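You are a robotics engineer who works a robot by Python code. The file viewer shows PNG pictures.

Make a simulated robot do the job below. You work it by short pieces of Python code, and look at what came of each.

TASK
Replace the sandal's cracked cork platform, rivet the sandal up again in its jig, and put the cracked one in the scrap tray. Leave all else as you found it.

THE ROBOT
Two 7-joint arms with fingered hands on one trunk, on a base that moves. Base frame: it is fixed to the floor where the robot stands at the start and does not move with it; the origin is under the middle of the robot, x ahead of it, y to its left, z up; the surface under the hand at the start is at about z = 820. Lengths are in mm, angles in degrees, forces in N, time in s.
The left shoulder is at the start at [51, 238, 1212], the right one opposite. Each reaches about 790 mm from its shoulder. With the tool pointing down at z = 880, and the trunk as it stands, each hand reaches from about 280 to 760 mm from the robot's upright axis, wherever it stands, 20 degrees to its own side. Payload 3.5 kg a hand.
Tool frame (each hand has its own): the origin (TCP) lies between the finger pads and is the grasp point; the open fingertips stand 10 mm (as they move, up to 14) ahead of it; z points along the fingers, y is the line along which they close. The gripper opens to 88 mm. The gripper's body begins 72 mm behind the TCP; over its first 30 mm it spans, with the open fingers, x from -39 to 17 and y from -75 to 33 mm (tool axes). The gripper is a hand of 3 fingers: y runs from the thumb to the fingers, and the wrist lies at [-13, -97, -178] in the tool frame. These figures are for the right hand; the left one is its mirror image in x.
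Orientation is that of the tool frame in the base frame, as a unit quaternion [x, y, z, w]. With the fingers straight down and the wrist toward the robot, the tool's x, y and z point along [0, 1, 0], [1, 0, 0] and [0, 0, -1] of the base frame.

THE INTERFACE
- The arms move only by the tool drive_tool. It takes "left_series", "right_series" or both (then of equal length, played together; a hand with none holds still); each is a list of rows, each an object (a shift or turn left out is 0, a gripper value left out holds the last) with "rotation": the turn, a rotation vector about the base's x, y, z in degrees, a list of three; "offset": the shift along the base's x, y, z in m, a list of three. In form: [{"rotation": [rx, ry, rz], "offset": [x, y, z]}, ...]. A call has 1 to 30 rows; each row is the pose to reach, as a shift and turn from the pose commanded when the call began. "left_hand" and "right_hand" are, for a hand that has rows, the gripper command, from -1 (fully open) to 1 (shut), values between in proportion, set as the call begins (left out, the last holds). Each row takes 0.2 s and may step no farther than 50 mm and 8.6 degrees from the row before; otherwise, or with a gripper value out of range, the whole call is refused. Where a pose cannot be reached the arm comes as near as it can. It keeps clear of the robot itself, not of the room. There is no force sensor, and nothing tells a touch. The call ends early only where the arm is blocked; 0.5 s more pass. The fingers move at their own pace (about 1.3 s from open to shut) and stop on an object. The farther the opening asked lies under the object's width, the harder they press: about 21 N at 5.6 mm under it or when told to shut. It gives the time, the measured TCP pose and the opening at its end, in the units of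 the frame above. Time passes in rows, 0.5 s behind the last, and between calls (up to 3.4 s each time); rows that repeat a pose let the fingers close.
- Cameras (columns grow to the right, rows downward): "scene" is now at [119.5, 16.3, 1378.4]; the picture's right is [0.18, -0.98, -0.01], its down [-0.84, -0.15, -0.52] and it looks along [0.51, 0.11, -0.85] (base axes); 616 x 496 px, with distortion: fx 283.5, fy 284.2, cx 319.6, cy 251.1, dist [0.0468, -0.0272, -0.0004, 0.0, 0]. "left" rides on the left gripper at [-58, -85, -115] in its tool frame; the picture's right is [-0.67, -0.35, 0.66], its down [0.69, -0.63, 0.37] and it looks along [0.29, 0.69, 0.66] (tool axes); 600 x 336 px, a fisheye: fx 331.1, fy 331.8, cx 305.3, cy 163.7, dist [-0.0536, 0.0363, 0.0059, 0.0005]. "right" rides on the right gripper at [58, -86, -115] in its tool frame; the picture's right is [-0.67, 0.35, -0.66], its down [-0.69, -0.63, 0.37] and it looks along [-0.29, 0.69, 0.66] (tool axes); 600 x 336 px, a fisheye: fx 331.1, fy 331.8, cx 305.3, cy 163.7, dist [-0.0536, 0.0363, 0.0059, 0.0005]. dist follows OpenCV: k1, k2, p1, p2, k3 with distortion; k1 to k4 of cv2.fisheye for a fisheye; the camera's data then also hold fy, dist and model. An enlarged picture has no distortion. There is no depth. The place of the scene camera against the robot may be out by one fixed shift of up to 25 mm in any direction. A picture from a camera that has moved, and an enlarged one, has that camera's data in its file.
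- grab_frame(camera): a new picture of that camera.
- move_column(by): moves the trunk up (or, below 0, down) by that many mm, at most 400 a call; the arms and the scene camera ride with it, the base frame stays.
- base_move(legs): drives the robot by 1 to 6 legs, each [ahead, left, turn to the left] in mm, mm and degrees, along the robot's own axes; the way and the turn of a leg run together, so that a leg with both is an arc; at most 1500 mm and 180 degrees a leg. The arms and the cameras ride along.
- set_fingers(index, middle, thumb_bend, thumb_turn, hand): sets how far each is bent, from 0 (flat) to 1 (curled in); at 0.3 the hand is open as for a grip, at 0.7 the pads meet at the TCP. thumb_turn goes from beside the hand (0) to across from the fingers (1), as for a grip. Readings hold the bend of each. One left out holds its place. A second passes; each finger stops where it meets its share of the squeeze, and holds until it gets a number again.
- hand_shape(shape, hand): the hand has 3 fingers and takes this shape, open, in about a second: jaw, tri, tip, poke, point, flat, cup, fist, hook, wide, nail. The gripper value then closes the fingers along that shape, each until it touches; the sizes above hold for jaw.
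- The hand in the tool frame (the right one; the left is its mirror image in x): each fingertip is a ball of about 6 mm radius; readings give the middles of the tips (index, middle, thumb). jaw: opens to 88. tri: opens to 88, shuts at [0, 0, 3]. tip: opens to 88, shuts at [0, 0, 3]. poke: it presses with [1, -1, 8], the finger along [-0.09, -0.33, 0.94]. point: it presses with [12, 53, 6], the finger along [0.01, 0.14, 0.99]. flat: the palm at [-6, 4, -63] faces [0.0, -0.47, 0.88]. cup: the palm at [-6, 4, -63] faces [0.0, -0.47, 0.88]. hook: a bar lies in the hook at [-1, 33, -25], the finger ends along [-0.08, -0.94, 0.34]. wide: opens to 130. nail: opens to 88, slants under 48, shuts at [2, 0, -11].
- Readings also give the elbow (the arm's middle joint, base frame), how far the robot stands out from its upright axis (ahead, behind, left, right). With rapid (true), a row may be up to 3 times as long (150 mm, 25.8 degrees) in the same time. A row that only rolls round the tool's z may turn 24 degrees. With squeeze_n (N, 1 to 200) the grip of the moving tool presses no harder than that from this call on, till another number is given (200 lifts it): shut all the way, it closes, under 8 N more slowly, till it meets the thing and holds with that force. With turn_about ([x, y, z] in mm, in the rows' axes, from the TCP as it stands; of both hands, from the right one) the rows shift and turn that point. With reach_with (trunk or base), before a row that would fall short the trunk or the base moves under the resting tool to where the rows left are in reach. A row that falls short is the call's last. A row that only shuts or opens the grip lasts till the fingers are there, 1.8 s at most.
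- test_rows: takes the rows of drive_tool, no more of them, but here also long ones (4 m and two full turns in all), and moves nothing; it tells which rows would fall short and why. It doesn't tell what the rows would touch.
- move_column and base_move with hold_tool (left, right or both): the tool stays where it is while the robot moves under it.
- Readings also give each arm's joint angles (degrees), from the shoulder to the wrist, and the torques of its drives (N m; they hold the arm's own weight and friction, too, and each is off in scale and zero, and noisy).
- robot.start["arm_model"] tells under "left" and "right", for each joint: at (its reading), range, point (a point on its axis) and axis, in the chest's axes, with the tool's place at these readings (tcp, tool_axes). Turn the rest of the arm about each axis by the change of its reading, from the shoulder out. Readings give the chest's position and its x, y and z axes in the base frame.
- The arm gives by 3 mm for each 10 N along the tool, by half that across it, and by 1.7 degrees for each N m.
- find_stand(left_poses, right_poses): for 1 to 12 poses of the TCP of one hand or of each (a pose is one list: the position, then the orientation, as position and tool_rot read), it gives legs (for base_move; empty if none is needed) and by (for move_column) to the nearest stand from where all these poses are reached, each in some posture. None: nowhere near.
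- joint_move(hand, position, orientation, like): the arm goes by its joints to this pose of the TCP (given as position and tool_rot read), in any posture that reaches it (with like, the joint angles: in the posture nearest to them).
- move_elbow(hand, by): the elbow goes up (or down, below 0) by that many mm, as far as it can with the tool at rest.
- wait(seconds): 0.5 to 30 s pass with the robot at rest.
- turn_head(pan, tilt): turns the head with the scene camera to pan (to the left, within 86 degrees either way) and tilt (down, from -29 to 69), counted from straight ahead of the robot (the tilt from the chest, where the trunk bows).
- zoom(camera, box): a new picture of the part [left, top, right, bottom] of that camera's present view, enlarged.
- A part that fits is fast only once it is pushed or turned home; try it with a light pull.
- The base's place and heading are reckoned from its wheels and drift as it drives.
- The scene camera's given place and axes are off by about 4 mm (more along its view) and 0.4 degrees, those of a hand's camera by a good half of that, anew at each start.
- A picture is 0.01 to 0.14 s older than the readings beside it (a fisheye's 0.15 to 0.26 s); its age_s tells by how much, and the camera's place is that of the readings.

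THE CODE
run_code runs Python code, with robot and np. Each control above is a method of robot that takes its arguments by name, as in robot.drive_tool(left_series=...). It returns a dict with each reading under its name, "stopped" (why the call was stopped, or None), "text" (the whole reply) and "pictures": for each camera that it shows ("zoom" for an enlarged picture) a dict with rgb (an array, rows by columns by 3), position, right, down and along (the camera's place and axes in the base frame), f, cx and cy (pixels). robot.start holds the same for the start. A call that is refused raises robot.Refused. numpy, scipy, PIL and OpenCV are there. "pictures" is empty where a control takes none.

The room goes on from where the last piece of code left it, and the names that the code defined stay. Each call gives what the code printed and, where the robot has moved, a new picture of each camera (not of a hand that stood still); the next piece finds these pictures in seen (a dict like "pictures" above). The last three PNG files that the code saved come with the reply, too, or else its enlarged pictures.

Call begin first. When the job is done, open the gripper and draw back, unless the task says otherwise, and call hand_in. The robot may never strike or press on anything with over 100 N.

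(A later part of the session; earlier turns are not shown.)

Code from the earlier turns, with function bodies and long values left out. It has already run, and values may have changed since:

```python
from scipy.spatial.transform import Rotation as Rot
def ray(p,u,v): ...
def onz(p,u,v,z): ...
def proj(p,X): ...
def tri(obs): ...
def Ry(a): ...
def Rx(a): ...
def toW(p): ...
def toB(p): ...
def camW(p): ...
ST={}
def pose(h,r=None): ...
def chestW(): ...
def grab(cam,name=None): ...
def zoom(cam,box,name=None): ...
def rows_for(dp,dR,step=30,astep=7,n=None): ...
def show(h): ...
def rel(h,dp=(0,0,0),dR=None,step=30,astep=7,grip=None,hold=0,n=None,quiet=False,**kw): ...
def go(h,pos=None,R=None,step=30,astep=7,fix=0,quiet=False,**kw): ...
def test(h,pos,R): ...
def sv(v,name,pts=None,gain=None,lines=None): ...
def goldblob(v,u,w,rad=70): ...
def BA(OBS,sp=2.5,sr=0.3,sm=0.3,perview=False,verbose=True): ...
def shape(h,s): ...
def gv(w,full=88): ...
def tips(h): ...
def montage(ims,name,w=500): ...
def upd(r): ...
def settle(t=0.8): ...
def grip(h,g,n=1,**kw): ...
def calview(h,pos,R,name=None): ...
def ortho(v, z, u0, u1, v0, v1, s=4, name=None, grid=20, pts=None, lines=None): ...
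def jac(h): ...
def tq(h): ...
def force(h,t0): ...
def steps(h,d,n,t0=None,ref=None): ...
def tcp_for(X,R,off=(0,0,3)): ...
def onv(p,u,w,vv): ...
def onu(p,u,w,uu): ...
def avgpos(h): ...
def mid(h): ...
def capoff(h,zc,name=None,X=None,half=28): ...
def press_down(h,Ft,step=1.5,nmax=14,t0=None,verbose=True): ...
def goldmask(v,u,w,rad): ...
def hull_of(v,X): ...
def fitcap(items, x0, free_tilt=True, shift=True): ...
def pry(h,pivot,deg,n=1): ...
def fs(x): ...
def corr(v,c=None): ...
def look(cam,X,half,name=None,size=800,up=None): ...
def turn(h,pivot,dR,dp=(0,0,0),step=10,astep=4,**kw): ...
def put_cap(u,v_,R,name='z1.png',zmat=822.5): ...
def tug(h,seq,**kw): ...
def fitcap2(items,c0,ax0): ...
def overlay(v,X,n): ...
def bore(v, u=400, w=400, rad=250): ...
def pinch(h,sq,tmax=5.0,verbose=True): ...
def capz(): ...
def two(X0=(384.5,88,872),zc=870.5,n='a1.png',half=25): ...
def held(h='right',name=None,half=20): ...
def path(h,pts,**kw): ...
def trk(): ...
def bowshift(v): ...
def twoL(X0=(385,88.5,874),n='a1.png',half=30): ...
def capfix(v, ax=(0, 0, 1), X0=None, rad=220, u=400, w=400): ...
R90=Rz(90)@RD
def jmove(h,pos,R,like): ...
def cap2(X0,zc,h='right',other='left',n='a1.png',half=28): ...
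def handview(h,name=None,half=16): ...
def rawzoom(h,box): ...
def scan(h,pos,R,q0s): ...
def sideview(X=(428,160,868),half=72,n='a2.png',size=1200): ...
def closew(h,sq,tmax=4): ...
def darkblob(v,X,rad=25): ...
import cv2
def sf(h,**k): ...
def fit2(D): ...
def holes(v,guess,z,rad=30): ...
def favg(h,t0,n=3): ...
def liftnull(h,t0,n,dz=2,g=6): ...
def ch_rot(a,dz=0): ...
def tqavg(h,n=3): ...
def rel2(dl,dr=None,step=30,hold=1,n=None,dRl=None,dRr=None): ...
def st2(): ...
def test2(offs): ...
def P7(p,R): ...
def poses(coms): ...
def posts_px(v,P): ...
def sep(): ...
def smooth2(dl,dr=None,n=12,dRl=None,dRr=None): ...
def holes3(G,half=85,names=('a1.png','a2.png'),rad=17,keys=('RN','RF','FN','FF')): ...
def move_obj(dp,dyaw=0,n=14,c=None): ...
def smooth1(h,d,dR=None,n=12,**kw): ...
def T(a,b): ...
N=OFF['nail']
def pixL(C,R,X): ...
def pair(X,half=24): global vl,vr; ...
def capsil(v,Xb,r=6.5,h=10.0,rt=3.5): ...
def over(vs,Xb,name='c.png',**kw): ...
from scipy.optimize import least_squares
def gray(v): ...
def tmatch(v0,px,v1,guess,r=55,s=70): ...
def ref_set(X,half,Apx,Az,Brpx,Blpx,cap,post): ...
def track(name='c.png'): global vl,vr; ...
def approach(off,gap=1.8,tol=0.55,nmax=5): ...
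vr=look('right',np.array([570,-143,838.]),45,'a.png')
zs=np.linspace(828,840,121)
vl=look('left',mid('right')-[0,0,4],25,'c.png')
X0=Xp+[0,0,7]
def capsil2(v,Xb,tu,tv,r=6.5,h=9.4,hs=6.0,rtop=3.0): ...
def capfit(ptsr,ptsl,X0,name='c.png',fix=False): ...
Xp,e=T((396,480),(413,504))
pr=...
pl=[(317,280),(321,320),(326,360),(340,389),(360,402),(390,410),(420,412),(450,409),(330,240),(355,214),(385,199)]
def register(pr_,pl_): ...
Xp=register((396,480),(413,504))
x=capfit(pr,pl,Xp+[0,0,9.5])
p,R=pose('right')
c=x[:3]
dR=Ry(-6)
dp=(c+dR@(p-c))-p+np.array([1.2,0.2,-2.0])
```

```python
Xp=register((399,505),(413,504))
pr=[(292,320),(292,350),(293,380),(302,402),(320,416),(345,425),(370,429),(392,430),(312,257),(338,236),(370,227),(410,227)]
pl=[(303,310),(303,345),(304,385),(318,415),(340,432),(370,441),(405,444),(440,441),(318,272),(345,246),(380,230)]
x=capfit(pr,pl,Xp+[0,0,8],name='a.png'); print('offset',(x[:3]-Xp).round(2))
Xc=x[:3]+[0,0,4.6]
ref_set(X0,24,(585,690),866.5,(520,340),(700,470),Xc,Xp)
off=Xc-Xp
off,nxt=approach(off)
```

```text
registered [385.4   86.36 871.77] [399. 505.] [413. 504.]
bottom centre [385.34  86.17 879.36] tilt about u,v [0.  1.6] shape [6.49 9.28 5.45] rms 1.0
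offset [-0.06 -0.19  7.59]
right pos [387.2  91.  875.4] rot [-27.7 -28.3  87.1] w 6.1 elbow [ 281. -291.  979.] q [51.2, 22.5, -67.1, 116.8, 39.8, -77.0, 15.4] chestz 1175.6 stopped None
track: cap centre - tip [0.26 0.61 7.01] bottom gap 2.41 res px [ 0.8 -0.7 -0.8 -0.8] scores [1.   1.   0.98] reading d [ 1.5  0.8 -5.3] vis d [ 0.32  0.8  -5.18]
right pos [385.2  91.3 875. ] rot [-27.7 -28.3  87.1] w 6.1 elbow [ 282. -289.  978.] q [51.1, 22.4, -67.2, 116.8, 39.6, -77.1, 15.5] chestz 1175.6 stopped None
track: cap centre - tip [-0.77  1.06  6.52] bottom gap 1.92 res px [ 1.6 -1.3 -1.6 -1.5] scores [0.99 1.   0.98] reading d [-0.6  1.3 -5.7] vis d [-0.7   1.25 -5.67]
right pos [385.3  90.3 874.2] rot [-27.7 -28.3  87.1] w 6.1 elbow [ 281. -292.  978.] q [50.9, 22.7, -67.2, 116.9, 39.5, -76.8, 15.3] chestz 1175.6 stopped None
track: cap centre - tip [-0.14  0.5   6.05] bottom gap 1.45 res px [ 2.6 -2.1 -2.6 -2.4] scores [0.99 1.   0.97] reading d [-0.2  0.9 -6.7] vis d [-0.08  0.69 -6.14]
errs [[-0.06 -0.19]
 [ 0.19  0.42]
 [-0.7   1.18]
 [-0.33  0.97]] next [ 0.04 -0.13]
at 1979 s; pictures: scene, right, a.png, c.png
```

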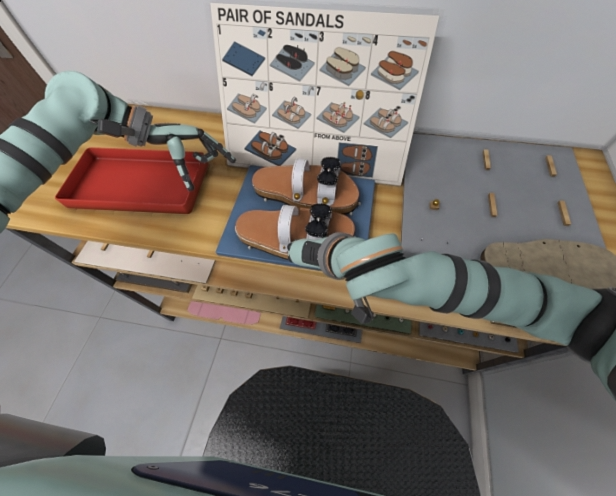

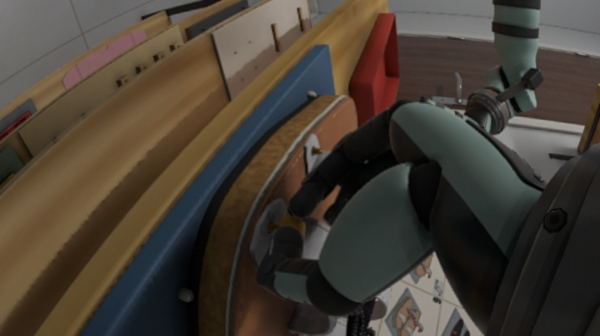

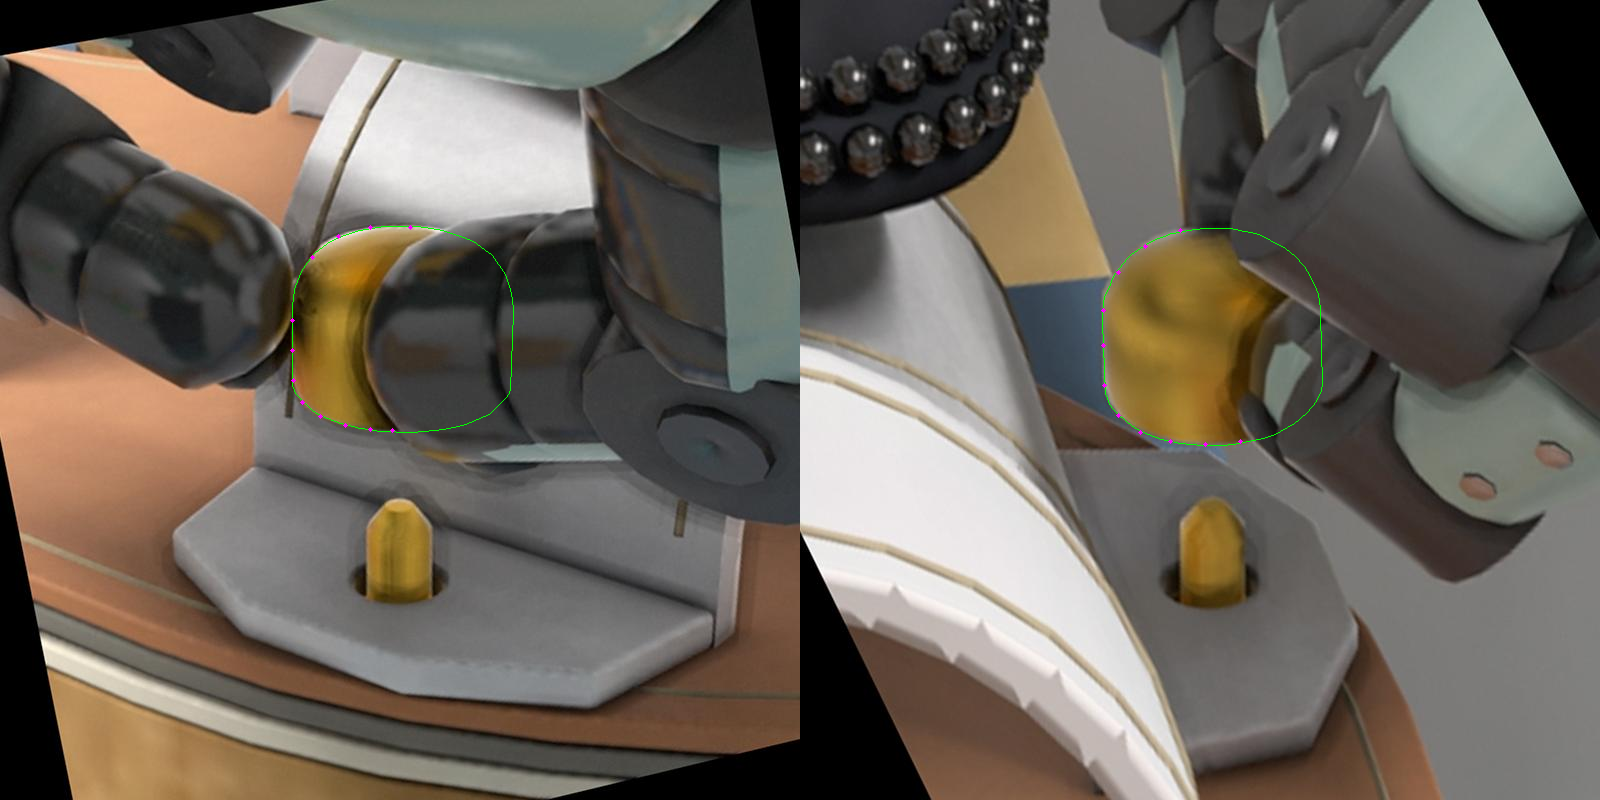

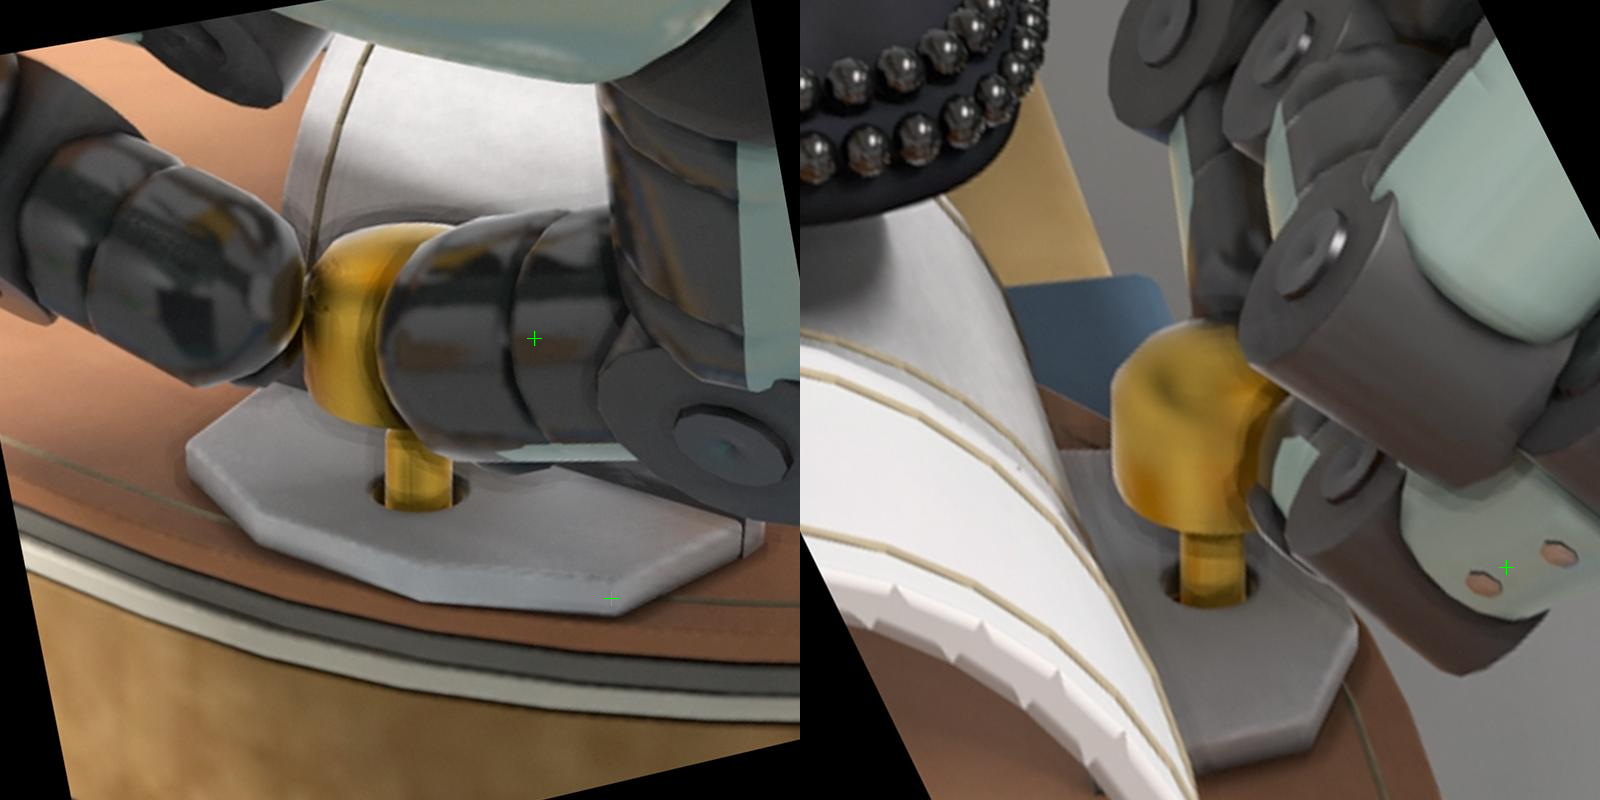

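```python
t0=tq('right')
rel('right',[0.3,-0.1,-3.7],n=4,quiet=True); print(force('right',t0).round(1), ST['right_fingertips'])
off=track()
```

```text
[0.1 0.8 0.7] [[3.8, 6.7, -10.0], [-6.5, -3.1, -40.7], [1.7, -13.6, -11.3]]
track: cap centre - tip [ 0.56 -0.08  2.46] bottom gap -2.14 res px [ 1.9 -1.6 -2.  -1.9] scores [0.99 0.99 0.95] reading d [ 0.1 -0.3 -9. ] vis d [ 0.62  0.1  -9.73]
at 1985 s; pictures: scene, right, c.png
```

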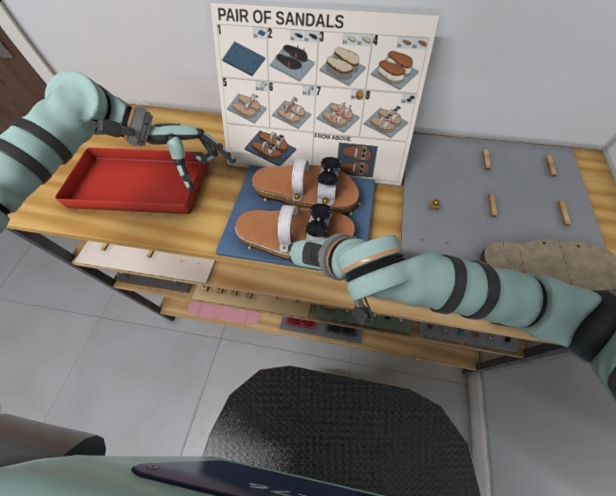

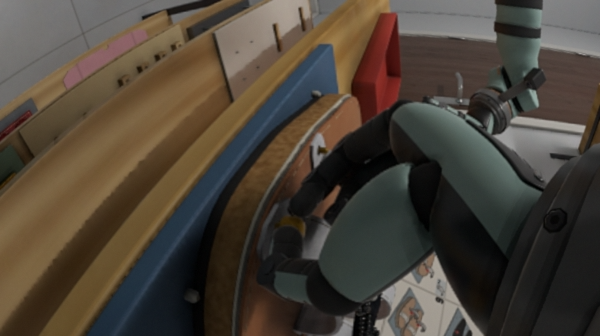

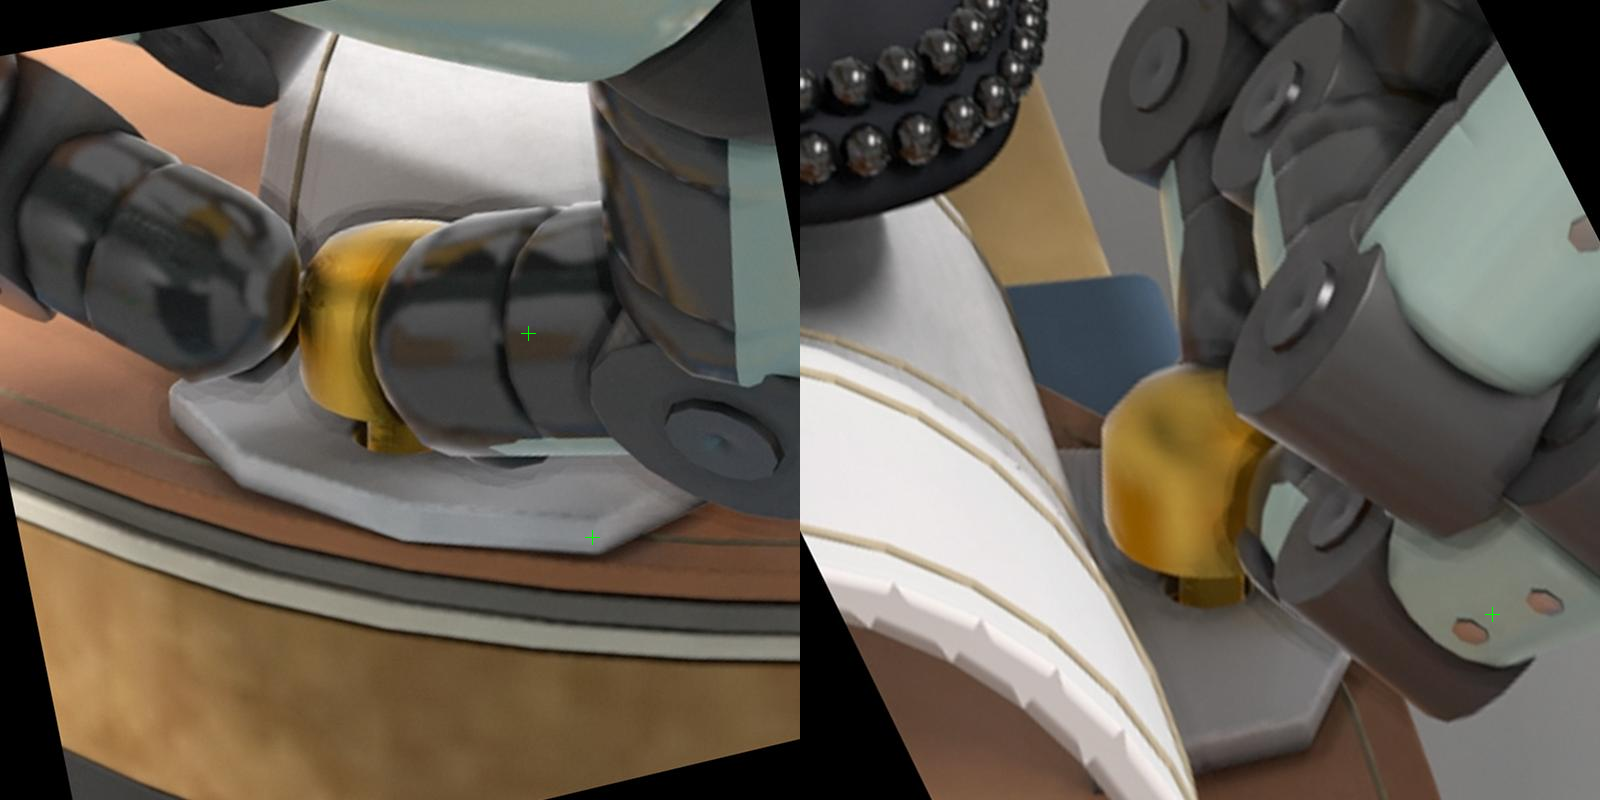

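```python
rel('right',[-0.3,0,-2.0],n=3,quiet=True); print(force('right',t0).round(1), ST['right_fingertips'])
grip('right',gv(22),n=3,squeeze_n=5)
rel('right',[-5,0,15],step=4,quiet=True)
vr=look('right',Xp+[0,0,2],24,'b.png'); vl=look('left',Xp+[0,0,2],24,'c.png')
```

```text
[-0.4 -0.4  0.4] [[2.7, 7.4, -10.3], [-6.5, -3.1, -40.7], [1.7, -13.6, -11.3]]
grip 0.5 w 23.2 [0.71, 0.93, 0.5, 1.0] [[1.5, 17.1, -10.7], [-7.0, -3.0, -40.1], [1.6, -17.6, -11.0]] [386.8  91.4 869.5]
at 1997 s; pictures: scene, right, b.png, c.png
```

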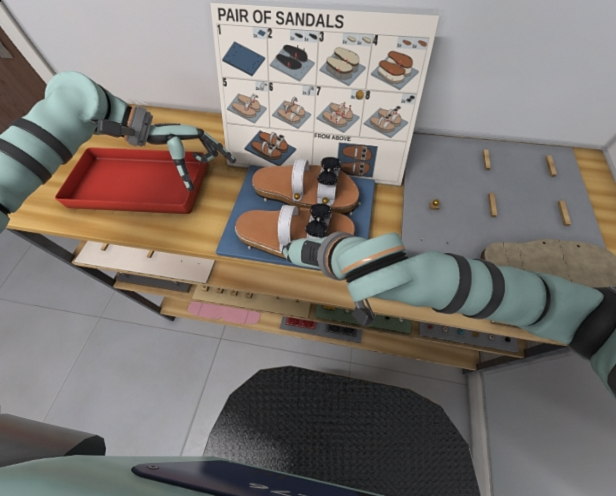

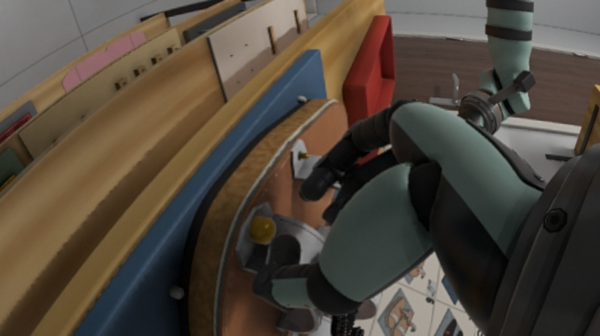

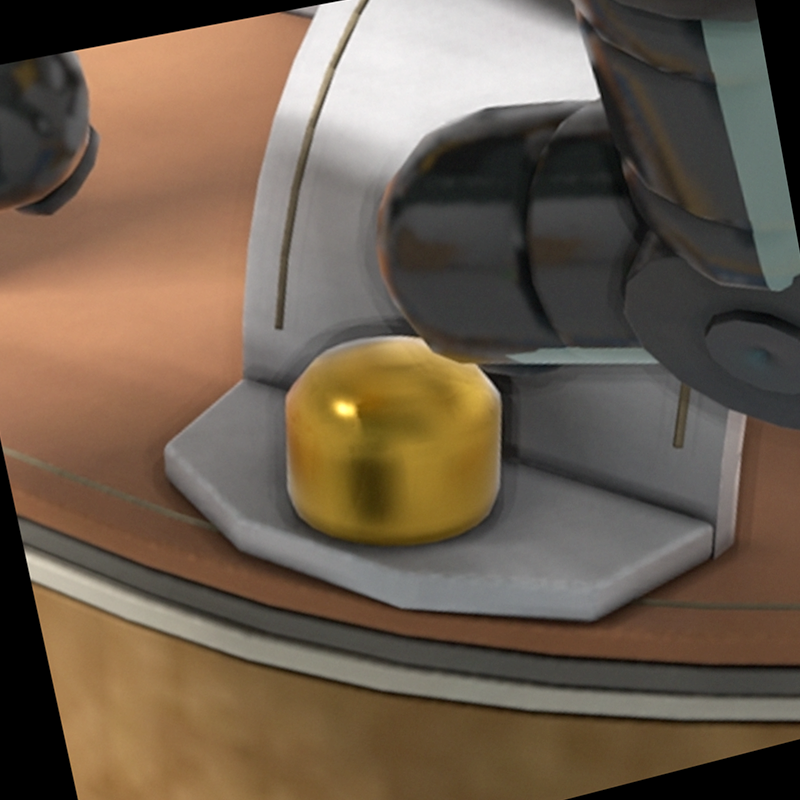

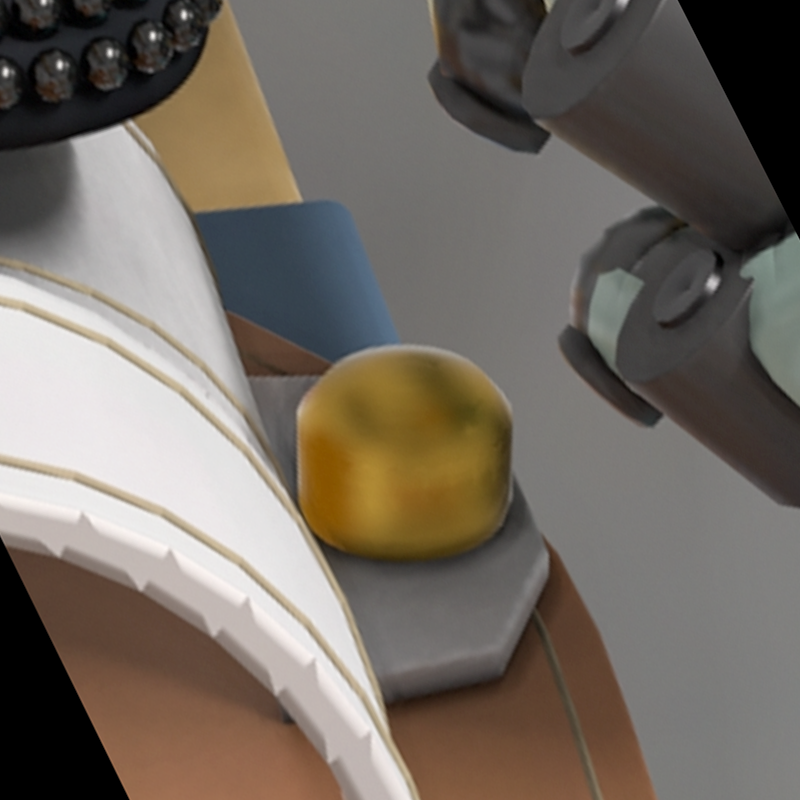

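```python
RN15=Ry(-15)@R90
smooth1('right',[-8,0,50],n=8)
grip('right',gv(26),n=1,squeeze_n=5)
go('right',[430,-30,940],Ry(-22)@R90,step=30)
tg=tcp_for([561,-144,865],RN15,N); print(tg)
test('right',tg-[0,0,24],RN15)
go('right',tg+[-10,0,40],RN15,step=25,astep=5)
go('right',tg,RN15,step=12)
pair([562,-144,848],30)
```

```text
right pos [374.7  90.4 933.2] rot [-27.7 -28.3  87.1] w 23.2 elbow [ 300. -282.  996.] q [55.8, 21.7, -62.5, 123.9, 49.8, -89.5, 21.4] chestz 1175.6 stopped None
grip 0.409 w 25.4 [0.7, 0.93, 0.5, 1.0] [[1.9, 18.1, -10.7], [-7.0, -3.0, -40.1], [1.9, -20.0, -9.9]] [374.5  90.5 933. ]
right pos [429.  -30.3 941. ] rot [-17.5 -17.6  88.8] w 25.4 elbow [ 285. -393. 1048.] q [54.9, 45.3, -49.9, 122.3, 79.3, -74.6, 2.0] chestz 1173.6 stopped None
[ 566.07 -144.    854.97]
every row is in reach
right fingertips at the last pose, as now bent (base frame): [[495.0, -274.0, 841.0], [489.0, -294.0, 871.0], [481.0, -310.0, 841.0]]
right pos [ 556.6 -146.3  896.7] rot [-12.  -11.6  89.5] w 25.4 elbow [ 287. -405. 1062.] q [55.7, 47.6, -44.5, 85.6, 107.9, -72.3, -39.6] chestz 1173.6 stopped None
right pos [ 565.5 -142.   854.1] rot [-11.6 -11.7  89.3] w 25.4 elbow [ 282. -388. 1042.] q [53.4, 43.0, -44.7, 78.5, 105.9, -69.5, -46.4] chestz 1173.6 stopped None
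at 2013 s; pictures: scene, right, a.png, b.png
```

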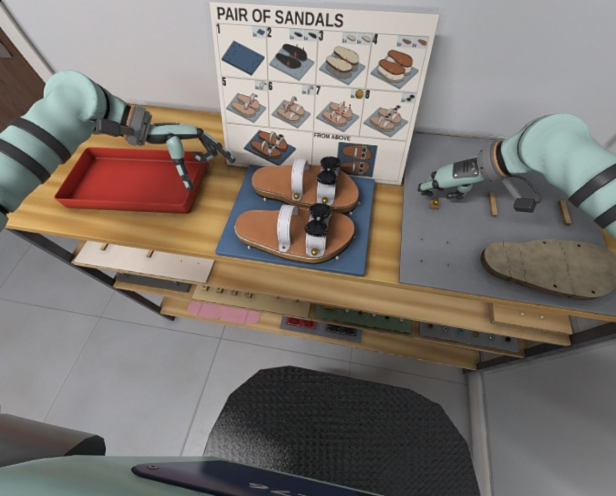

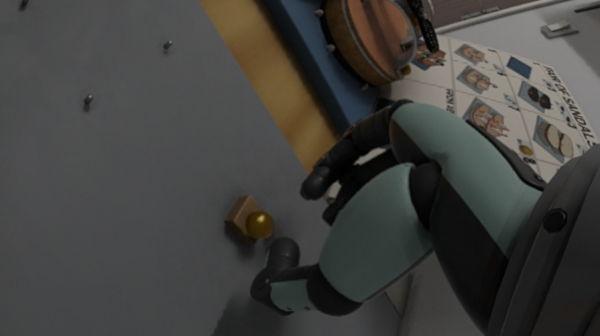

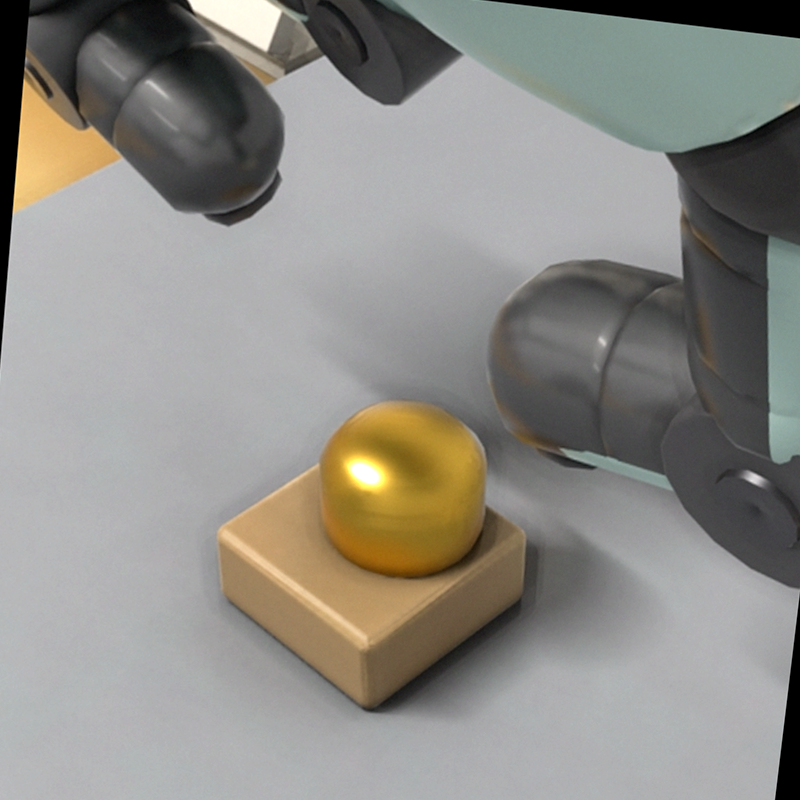

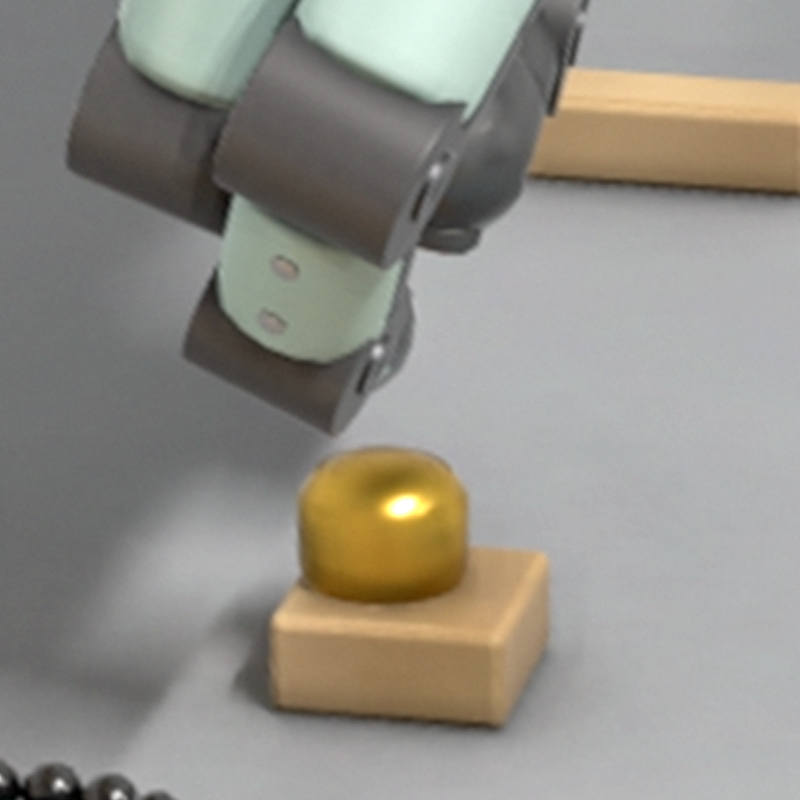

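```python
print('cap',T((404,489),(384,525)))
print('block top',T((219,536),(497,640)),'foot',T((222,597),(501,724)))
print('block top2',T((367,645),(548,556)))
print('thumb ball',T((585,357),(450,152)),'index ball',T((200,130),(335,322)))
print(tips('right'),mid('right'))
print('foot on mat',onz(vr,222,597,826.8),onz(vr,370,709,826.8))
b0=onz(vr,370,709,826.8); zt=zs[np.argmin([abs(proj(vr,[b0[0],b0[1],z])[0][1]-641) for z in zs])]; print(zt, onz(vr,404,489,zt+4.7))
```

```text
cap (array([ 563.05, -143.56,  837.89]), array([0.19, 0.19]))
block top (array([ 552.08, -133.75,  833.42]), array([0.3, 0.3])) foot (array([ 551.77, -133.87,  826.63]), array([0.3, 0.3]))
block top2 (array([ 552.04, -150.65,  833.68]), array([0.01, 0.01]))
thumb ball (array([ 562.2 , -161.07,  862.13]), array([0.26, 0.26])) index ball (array([ 561.82, -122.48,  861.95]), array([0.05, 0.05]))
[[ 560.97 -123.81  864.19]
 [ 561.98 -144.98  894.85]
 [ 561.05 -161.91  863.34]] [ 560.45 -141.91  864.34]
foot on mat [ 551.33 -134.1   826.8 ] [ 551.83 -151.09  826.8 ]
834.7 [ 561.72 -144.75  839.4 ]
at 2013 s; pictures: none, as the robot has not moved
```

```python
smooth1('right',[-0.5,-1.0,-21.8],n=8)
pair([562.5,-143.5,839],26); print(mid('right'))
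```

```text
right pos [ 565.6 -142.   831. ] rot [-11.6 -11.7  89.3] w 25.4 elbow [ 278. -383. 1029.] q [51.9, 41.2, -44.7, 76.0, 104.6, -67.9, -49.5] chestz 1173.6 stopped None
[ 560.54 -141.88  841.14]
at 2021 s; pictures: scene, right, a.png, b.png
```

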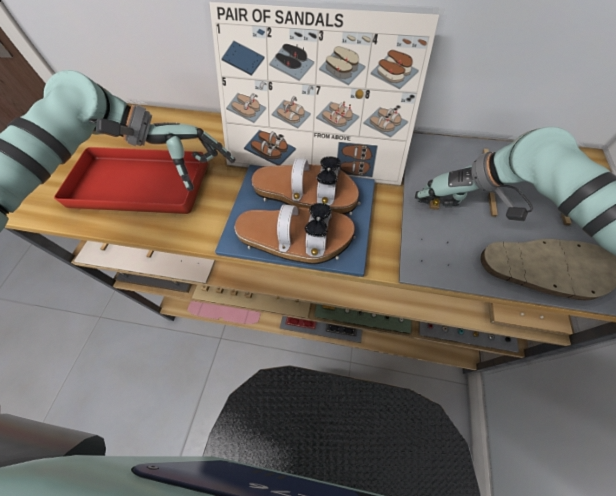

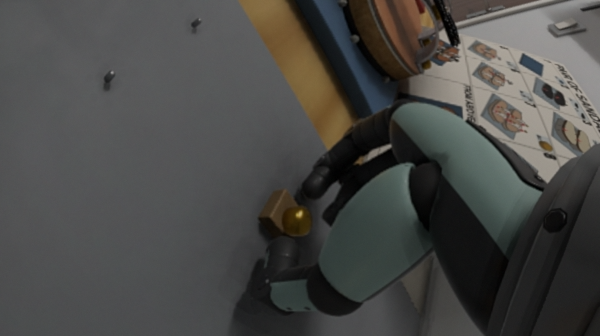

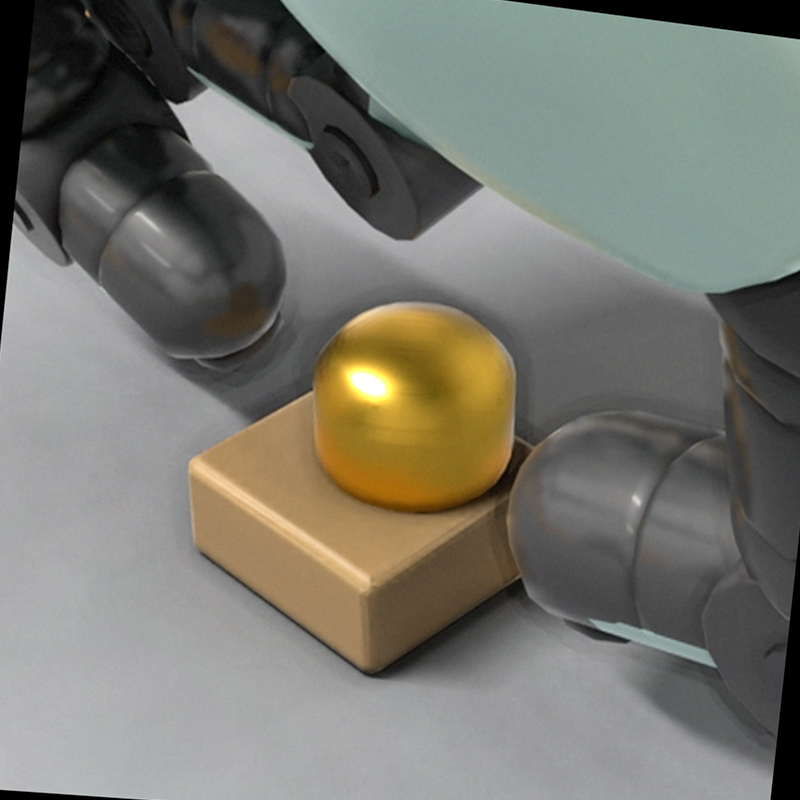

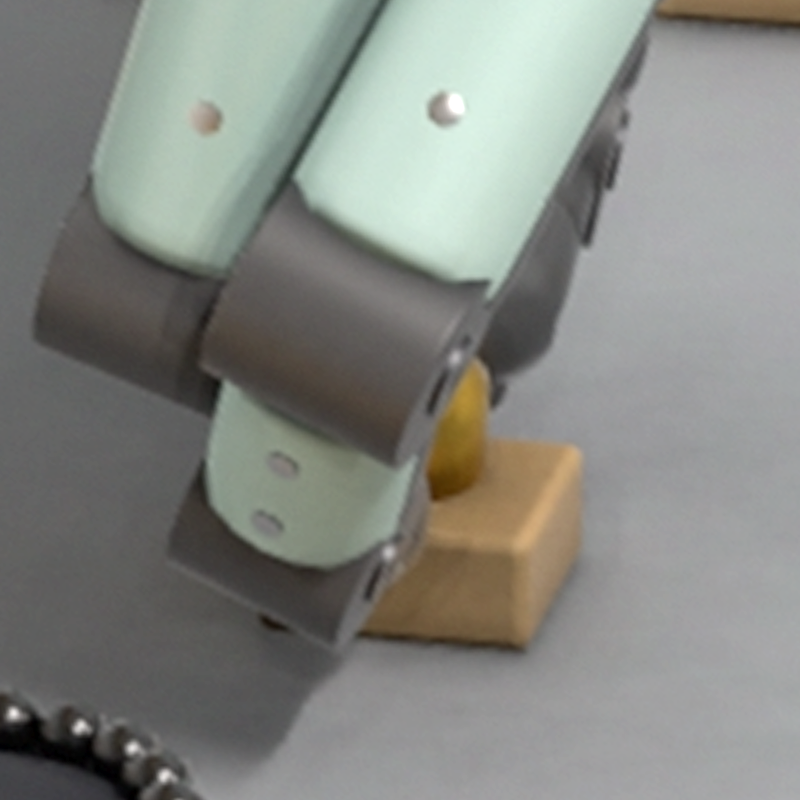

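```python
rel('right',[0.3,0,0.8],n=2)
pinch('right',3)
vA=look('right',mid('right')-[0,0,2],20,'a.png'); print(mid('right'))
vl=look('left',[562.5,-143.5,839],26,'b.png')
```

```text
right pos [ 563.  -143.5  833.4] rot [-11.7 -11.7  89.2] w 25.4 elbow [ 280. -384. 1033.] q [51.9, 41.5, -44.7, 76.5, 104.7, -68.0, -49.2] chestz 1173.6 stopped None
pinch [10.6, 10.3] [[1.8, 10.3, -10.0], [-6.3, -2.9, -43.6], [1.9, -11.0, -12.0]]
[ 560.3  -142.08  842.94]
at 2030 s; pictures: scene, right, a.png, b.png
```

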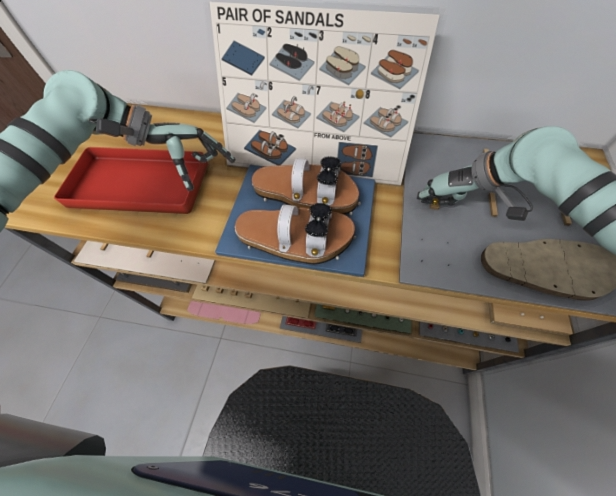

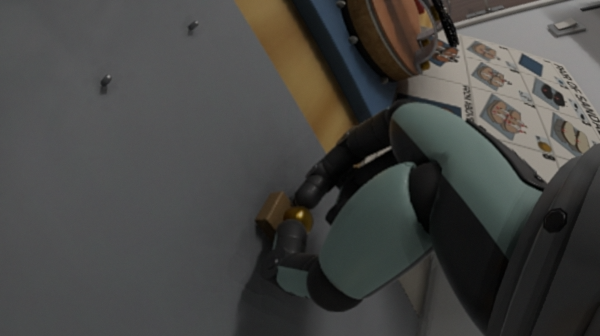

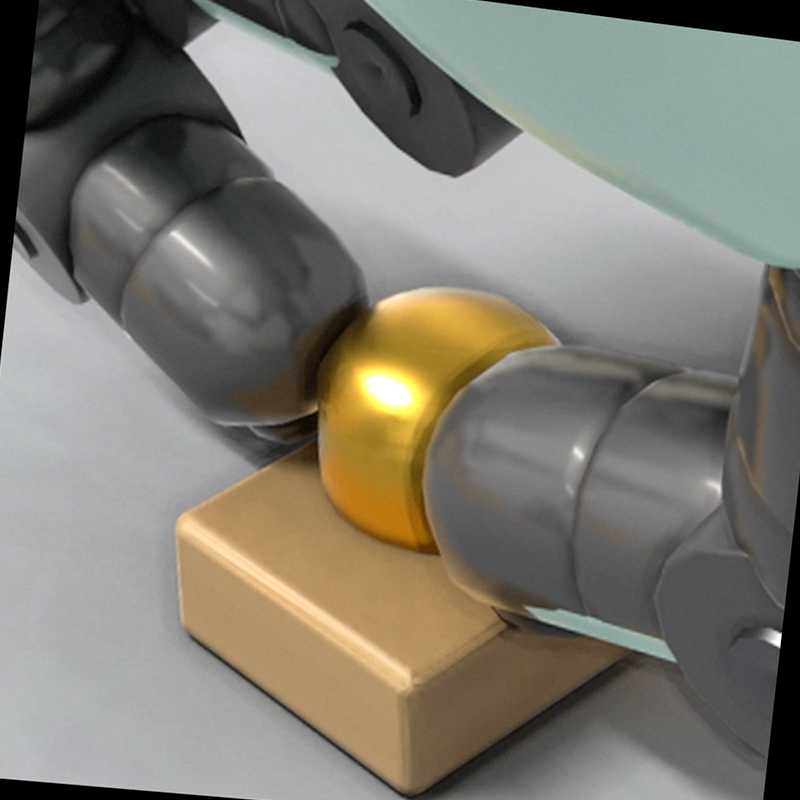

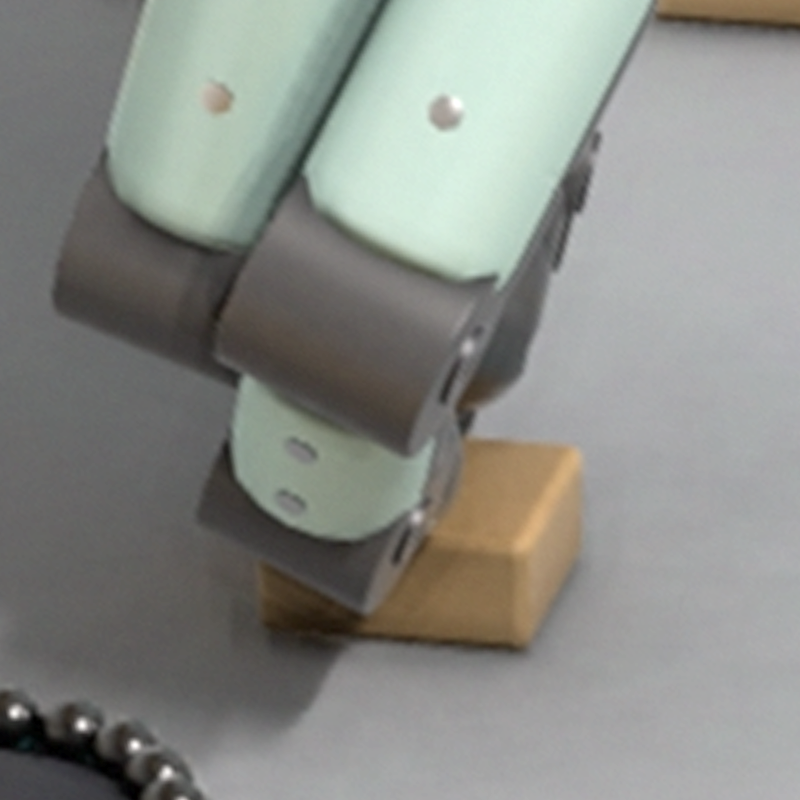

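```python
rel('right',[0,0,6],step=1.5,grip=1,squeeze_n=1.0)
ok,g,v=held('right','b.png'); print(ST['right_fingertips'])
```

```text
right pos [ 564.6 -143.   837.6] rot [-11.6 -11.7  89.3] w 9.4 elbow [ 279. -389. 1032.] q [52.2, 41.9, -44.7, 77.1, 104.9, -68.4, -48.4] chestz 1173.6 stopped None
held? gap 20.6 w 9.4 blob [427. 384. 241.] dia 12.0
[[2.4, 9.6, -10.2], [-6.5, -3.9, -42.4], [1.9, -11.0, -10.7]]
at 2035 s; pictures: scene, right, b.png
```

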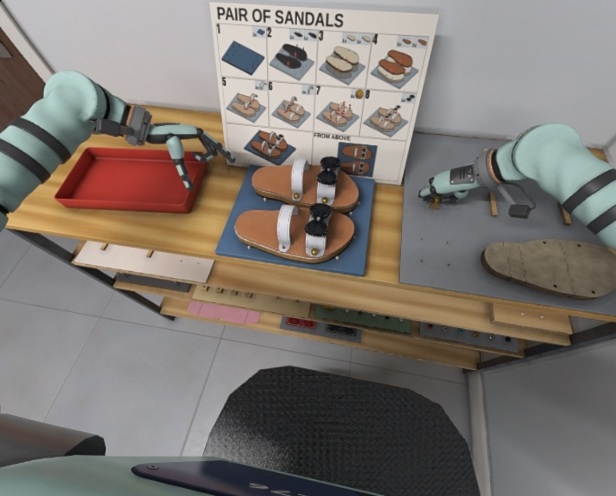

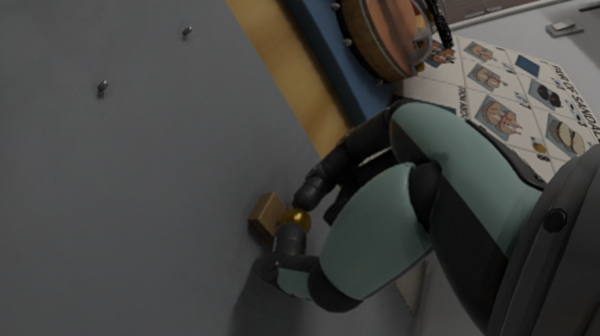

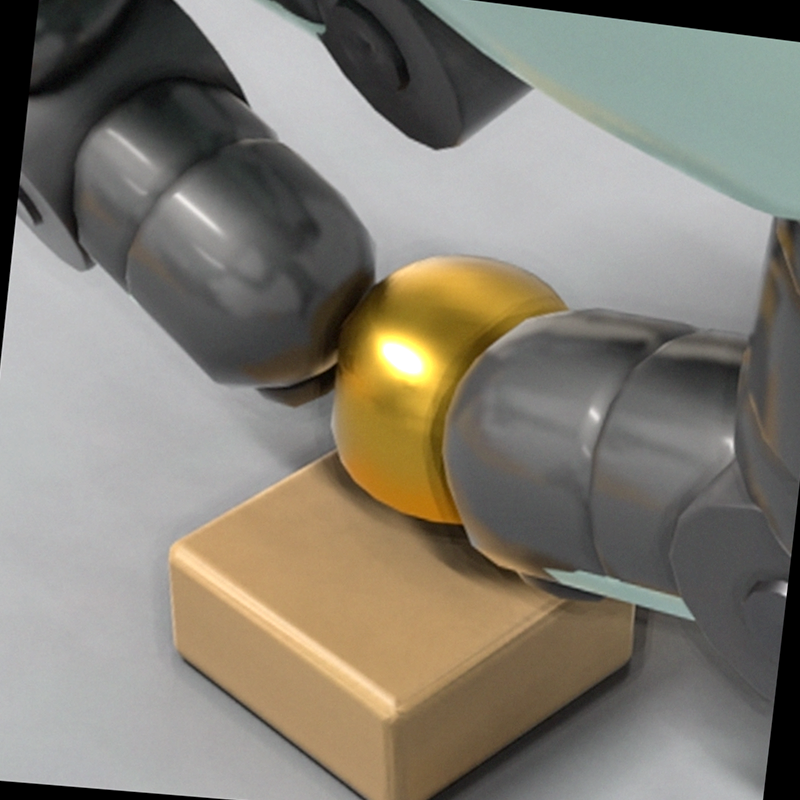

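```python
v1=v
rel('right',[0,0,4],n=1,quiet=True)
rel('right',[-35,0,0],n=2,quiet=True); rel('right',[0,0,-8],n=1,quiet=True)
rel('right',[0,-20,3],n=1,quiet=True); rel('right',[0,20,-3],n=1,quiet=True)
upd(robot.wait(seconds=3))
ok,g,v=held('right','b.png')
a,s=tmatch(v1,(420,380),v,(420,380),r=55,s=70); b,s2=tmatch(v1,(200,220),v,(200,220),r=60,s=70)
print((a-[420,380])-(b-[200,220]),s,s2)
```

```text
held? gap 21.7 w 9.3 blob [447. 409. 225.] dia 11.1
[-4  1] 0.9905866384506226 0.9880055785179138
at 2046 s; pictures: scene, right, b.png
```

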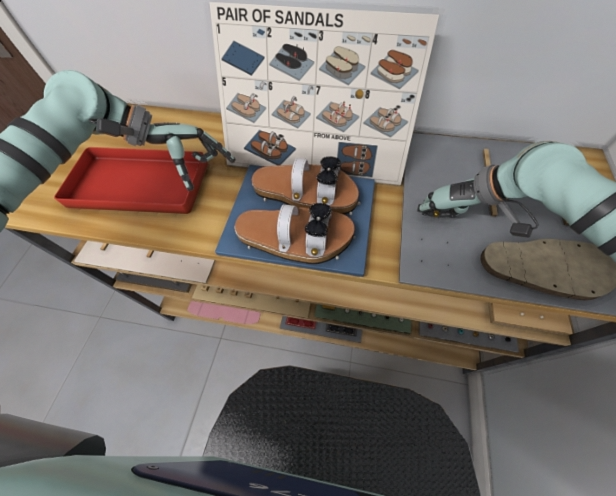

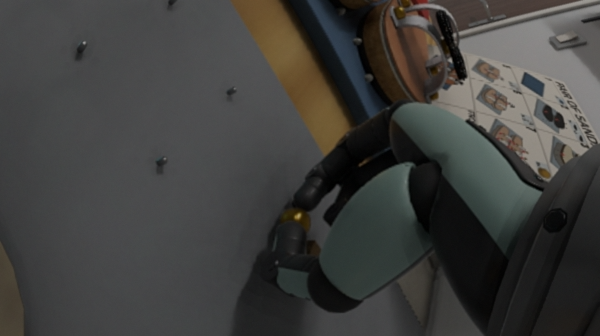

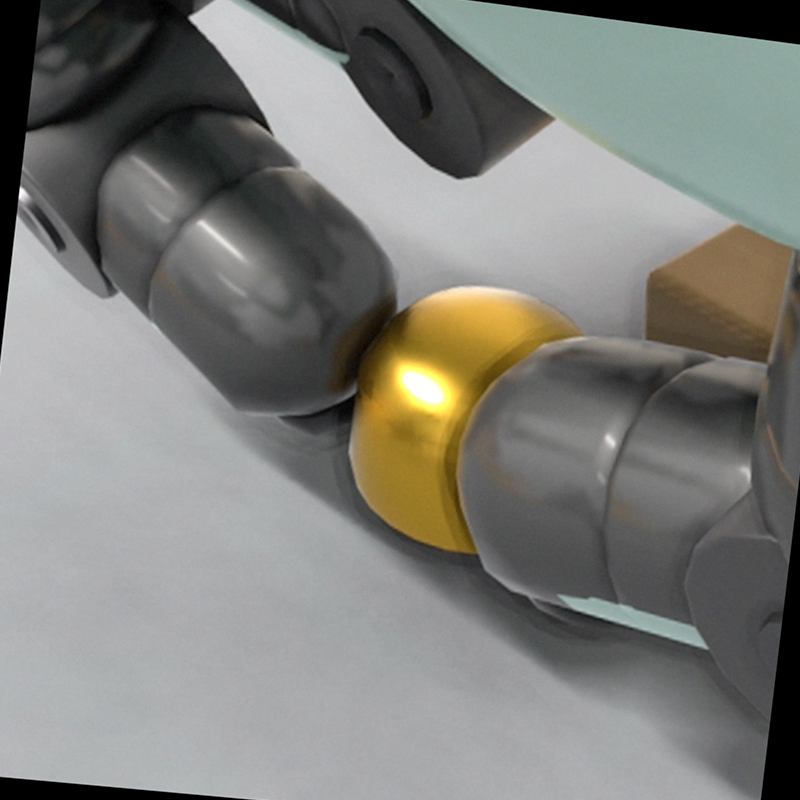

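```python
RN=np.array([387.3,147.0,871.7])
smooth1('right',[0,0,104],n=10)
p,R=pose('right')
tg=tcp_for(RN+[-1.5-4,1,3+45],RN15,N); print(tg)
test('right',tg-[0,0,45],RN15)
smooth1('right',[(tg[0]-p[0])*0.75,(tg[1]-p[1])*0.45,0],n=12)
p,R=pose('right')
smooth1('right',[tg[0]-p[0],tg[1]-p[1],0],dR=RN15@R.T,n=14)
p,R=pose('right')
smooth1('right',tg-p-[0,0,12],n=6)
pair(RN+[0,0,17],34)
```

```text
right pos [ 530.8 -143.2  938.5] rot [-11.7 -11.7  89.2] w 8.9 elbow [ 274. -426. 1081.] q [56.6, 53.2, -43.6, 95.7, 109.8, -73.9, -31.4] chestz 1173.6 stopped None
[386.87 148.   909.67]
every row is in reach
right fingertips at the last pose, as now bent (base frame): [[430.0, 56.0, 874.0], [427.0, 44.0, 906.0], [423.0, 37.0, 875.0]]
right pos [422.7 -10.7 938. ] rot [-11.7 -11.7  89.2] w 0.0 elbow [ 301. -381. 1061.] q [59.7, 43.0, -53.5, 117.6, 86.1, -74.5, 4.7] chestz 1174.1 stopped None
right pos [386.2 147.8 938.4] rot [-11.7 -11.7  89.2] w 0.0 elbow [ 340. -231. 1058.] q [70.2, 16.4, -62.1, 103.8, 74.2, -79.7, 22.1] chestz 1174.3 stopped None
right pos [386.3 147.5 897.5] rot [-11.6 -11.7  89.3] w 0.0 elbow [ 325. -234. 1033.] q [65.7, 15.4, -64.7, 101.1, 68.7, -75.1, 18.4] chestz 1174.3 stopped None
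at 2063 s; pictures: scene, right, a.png, b.png
```

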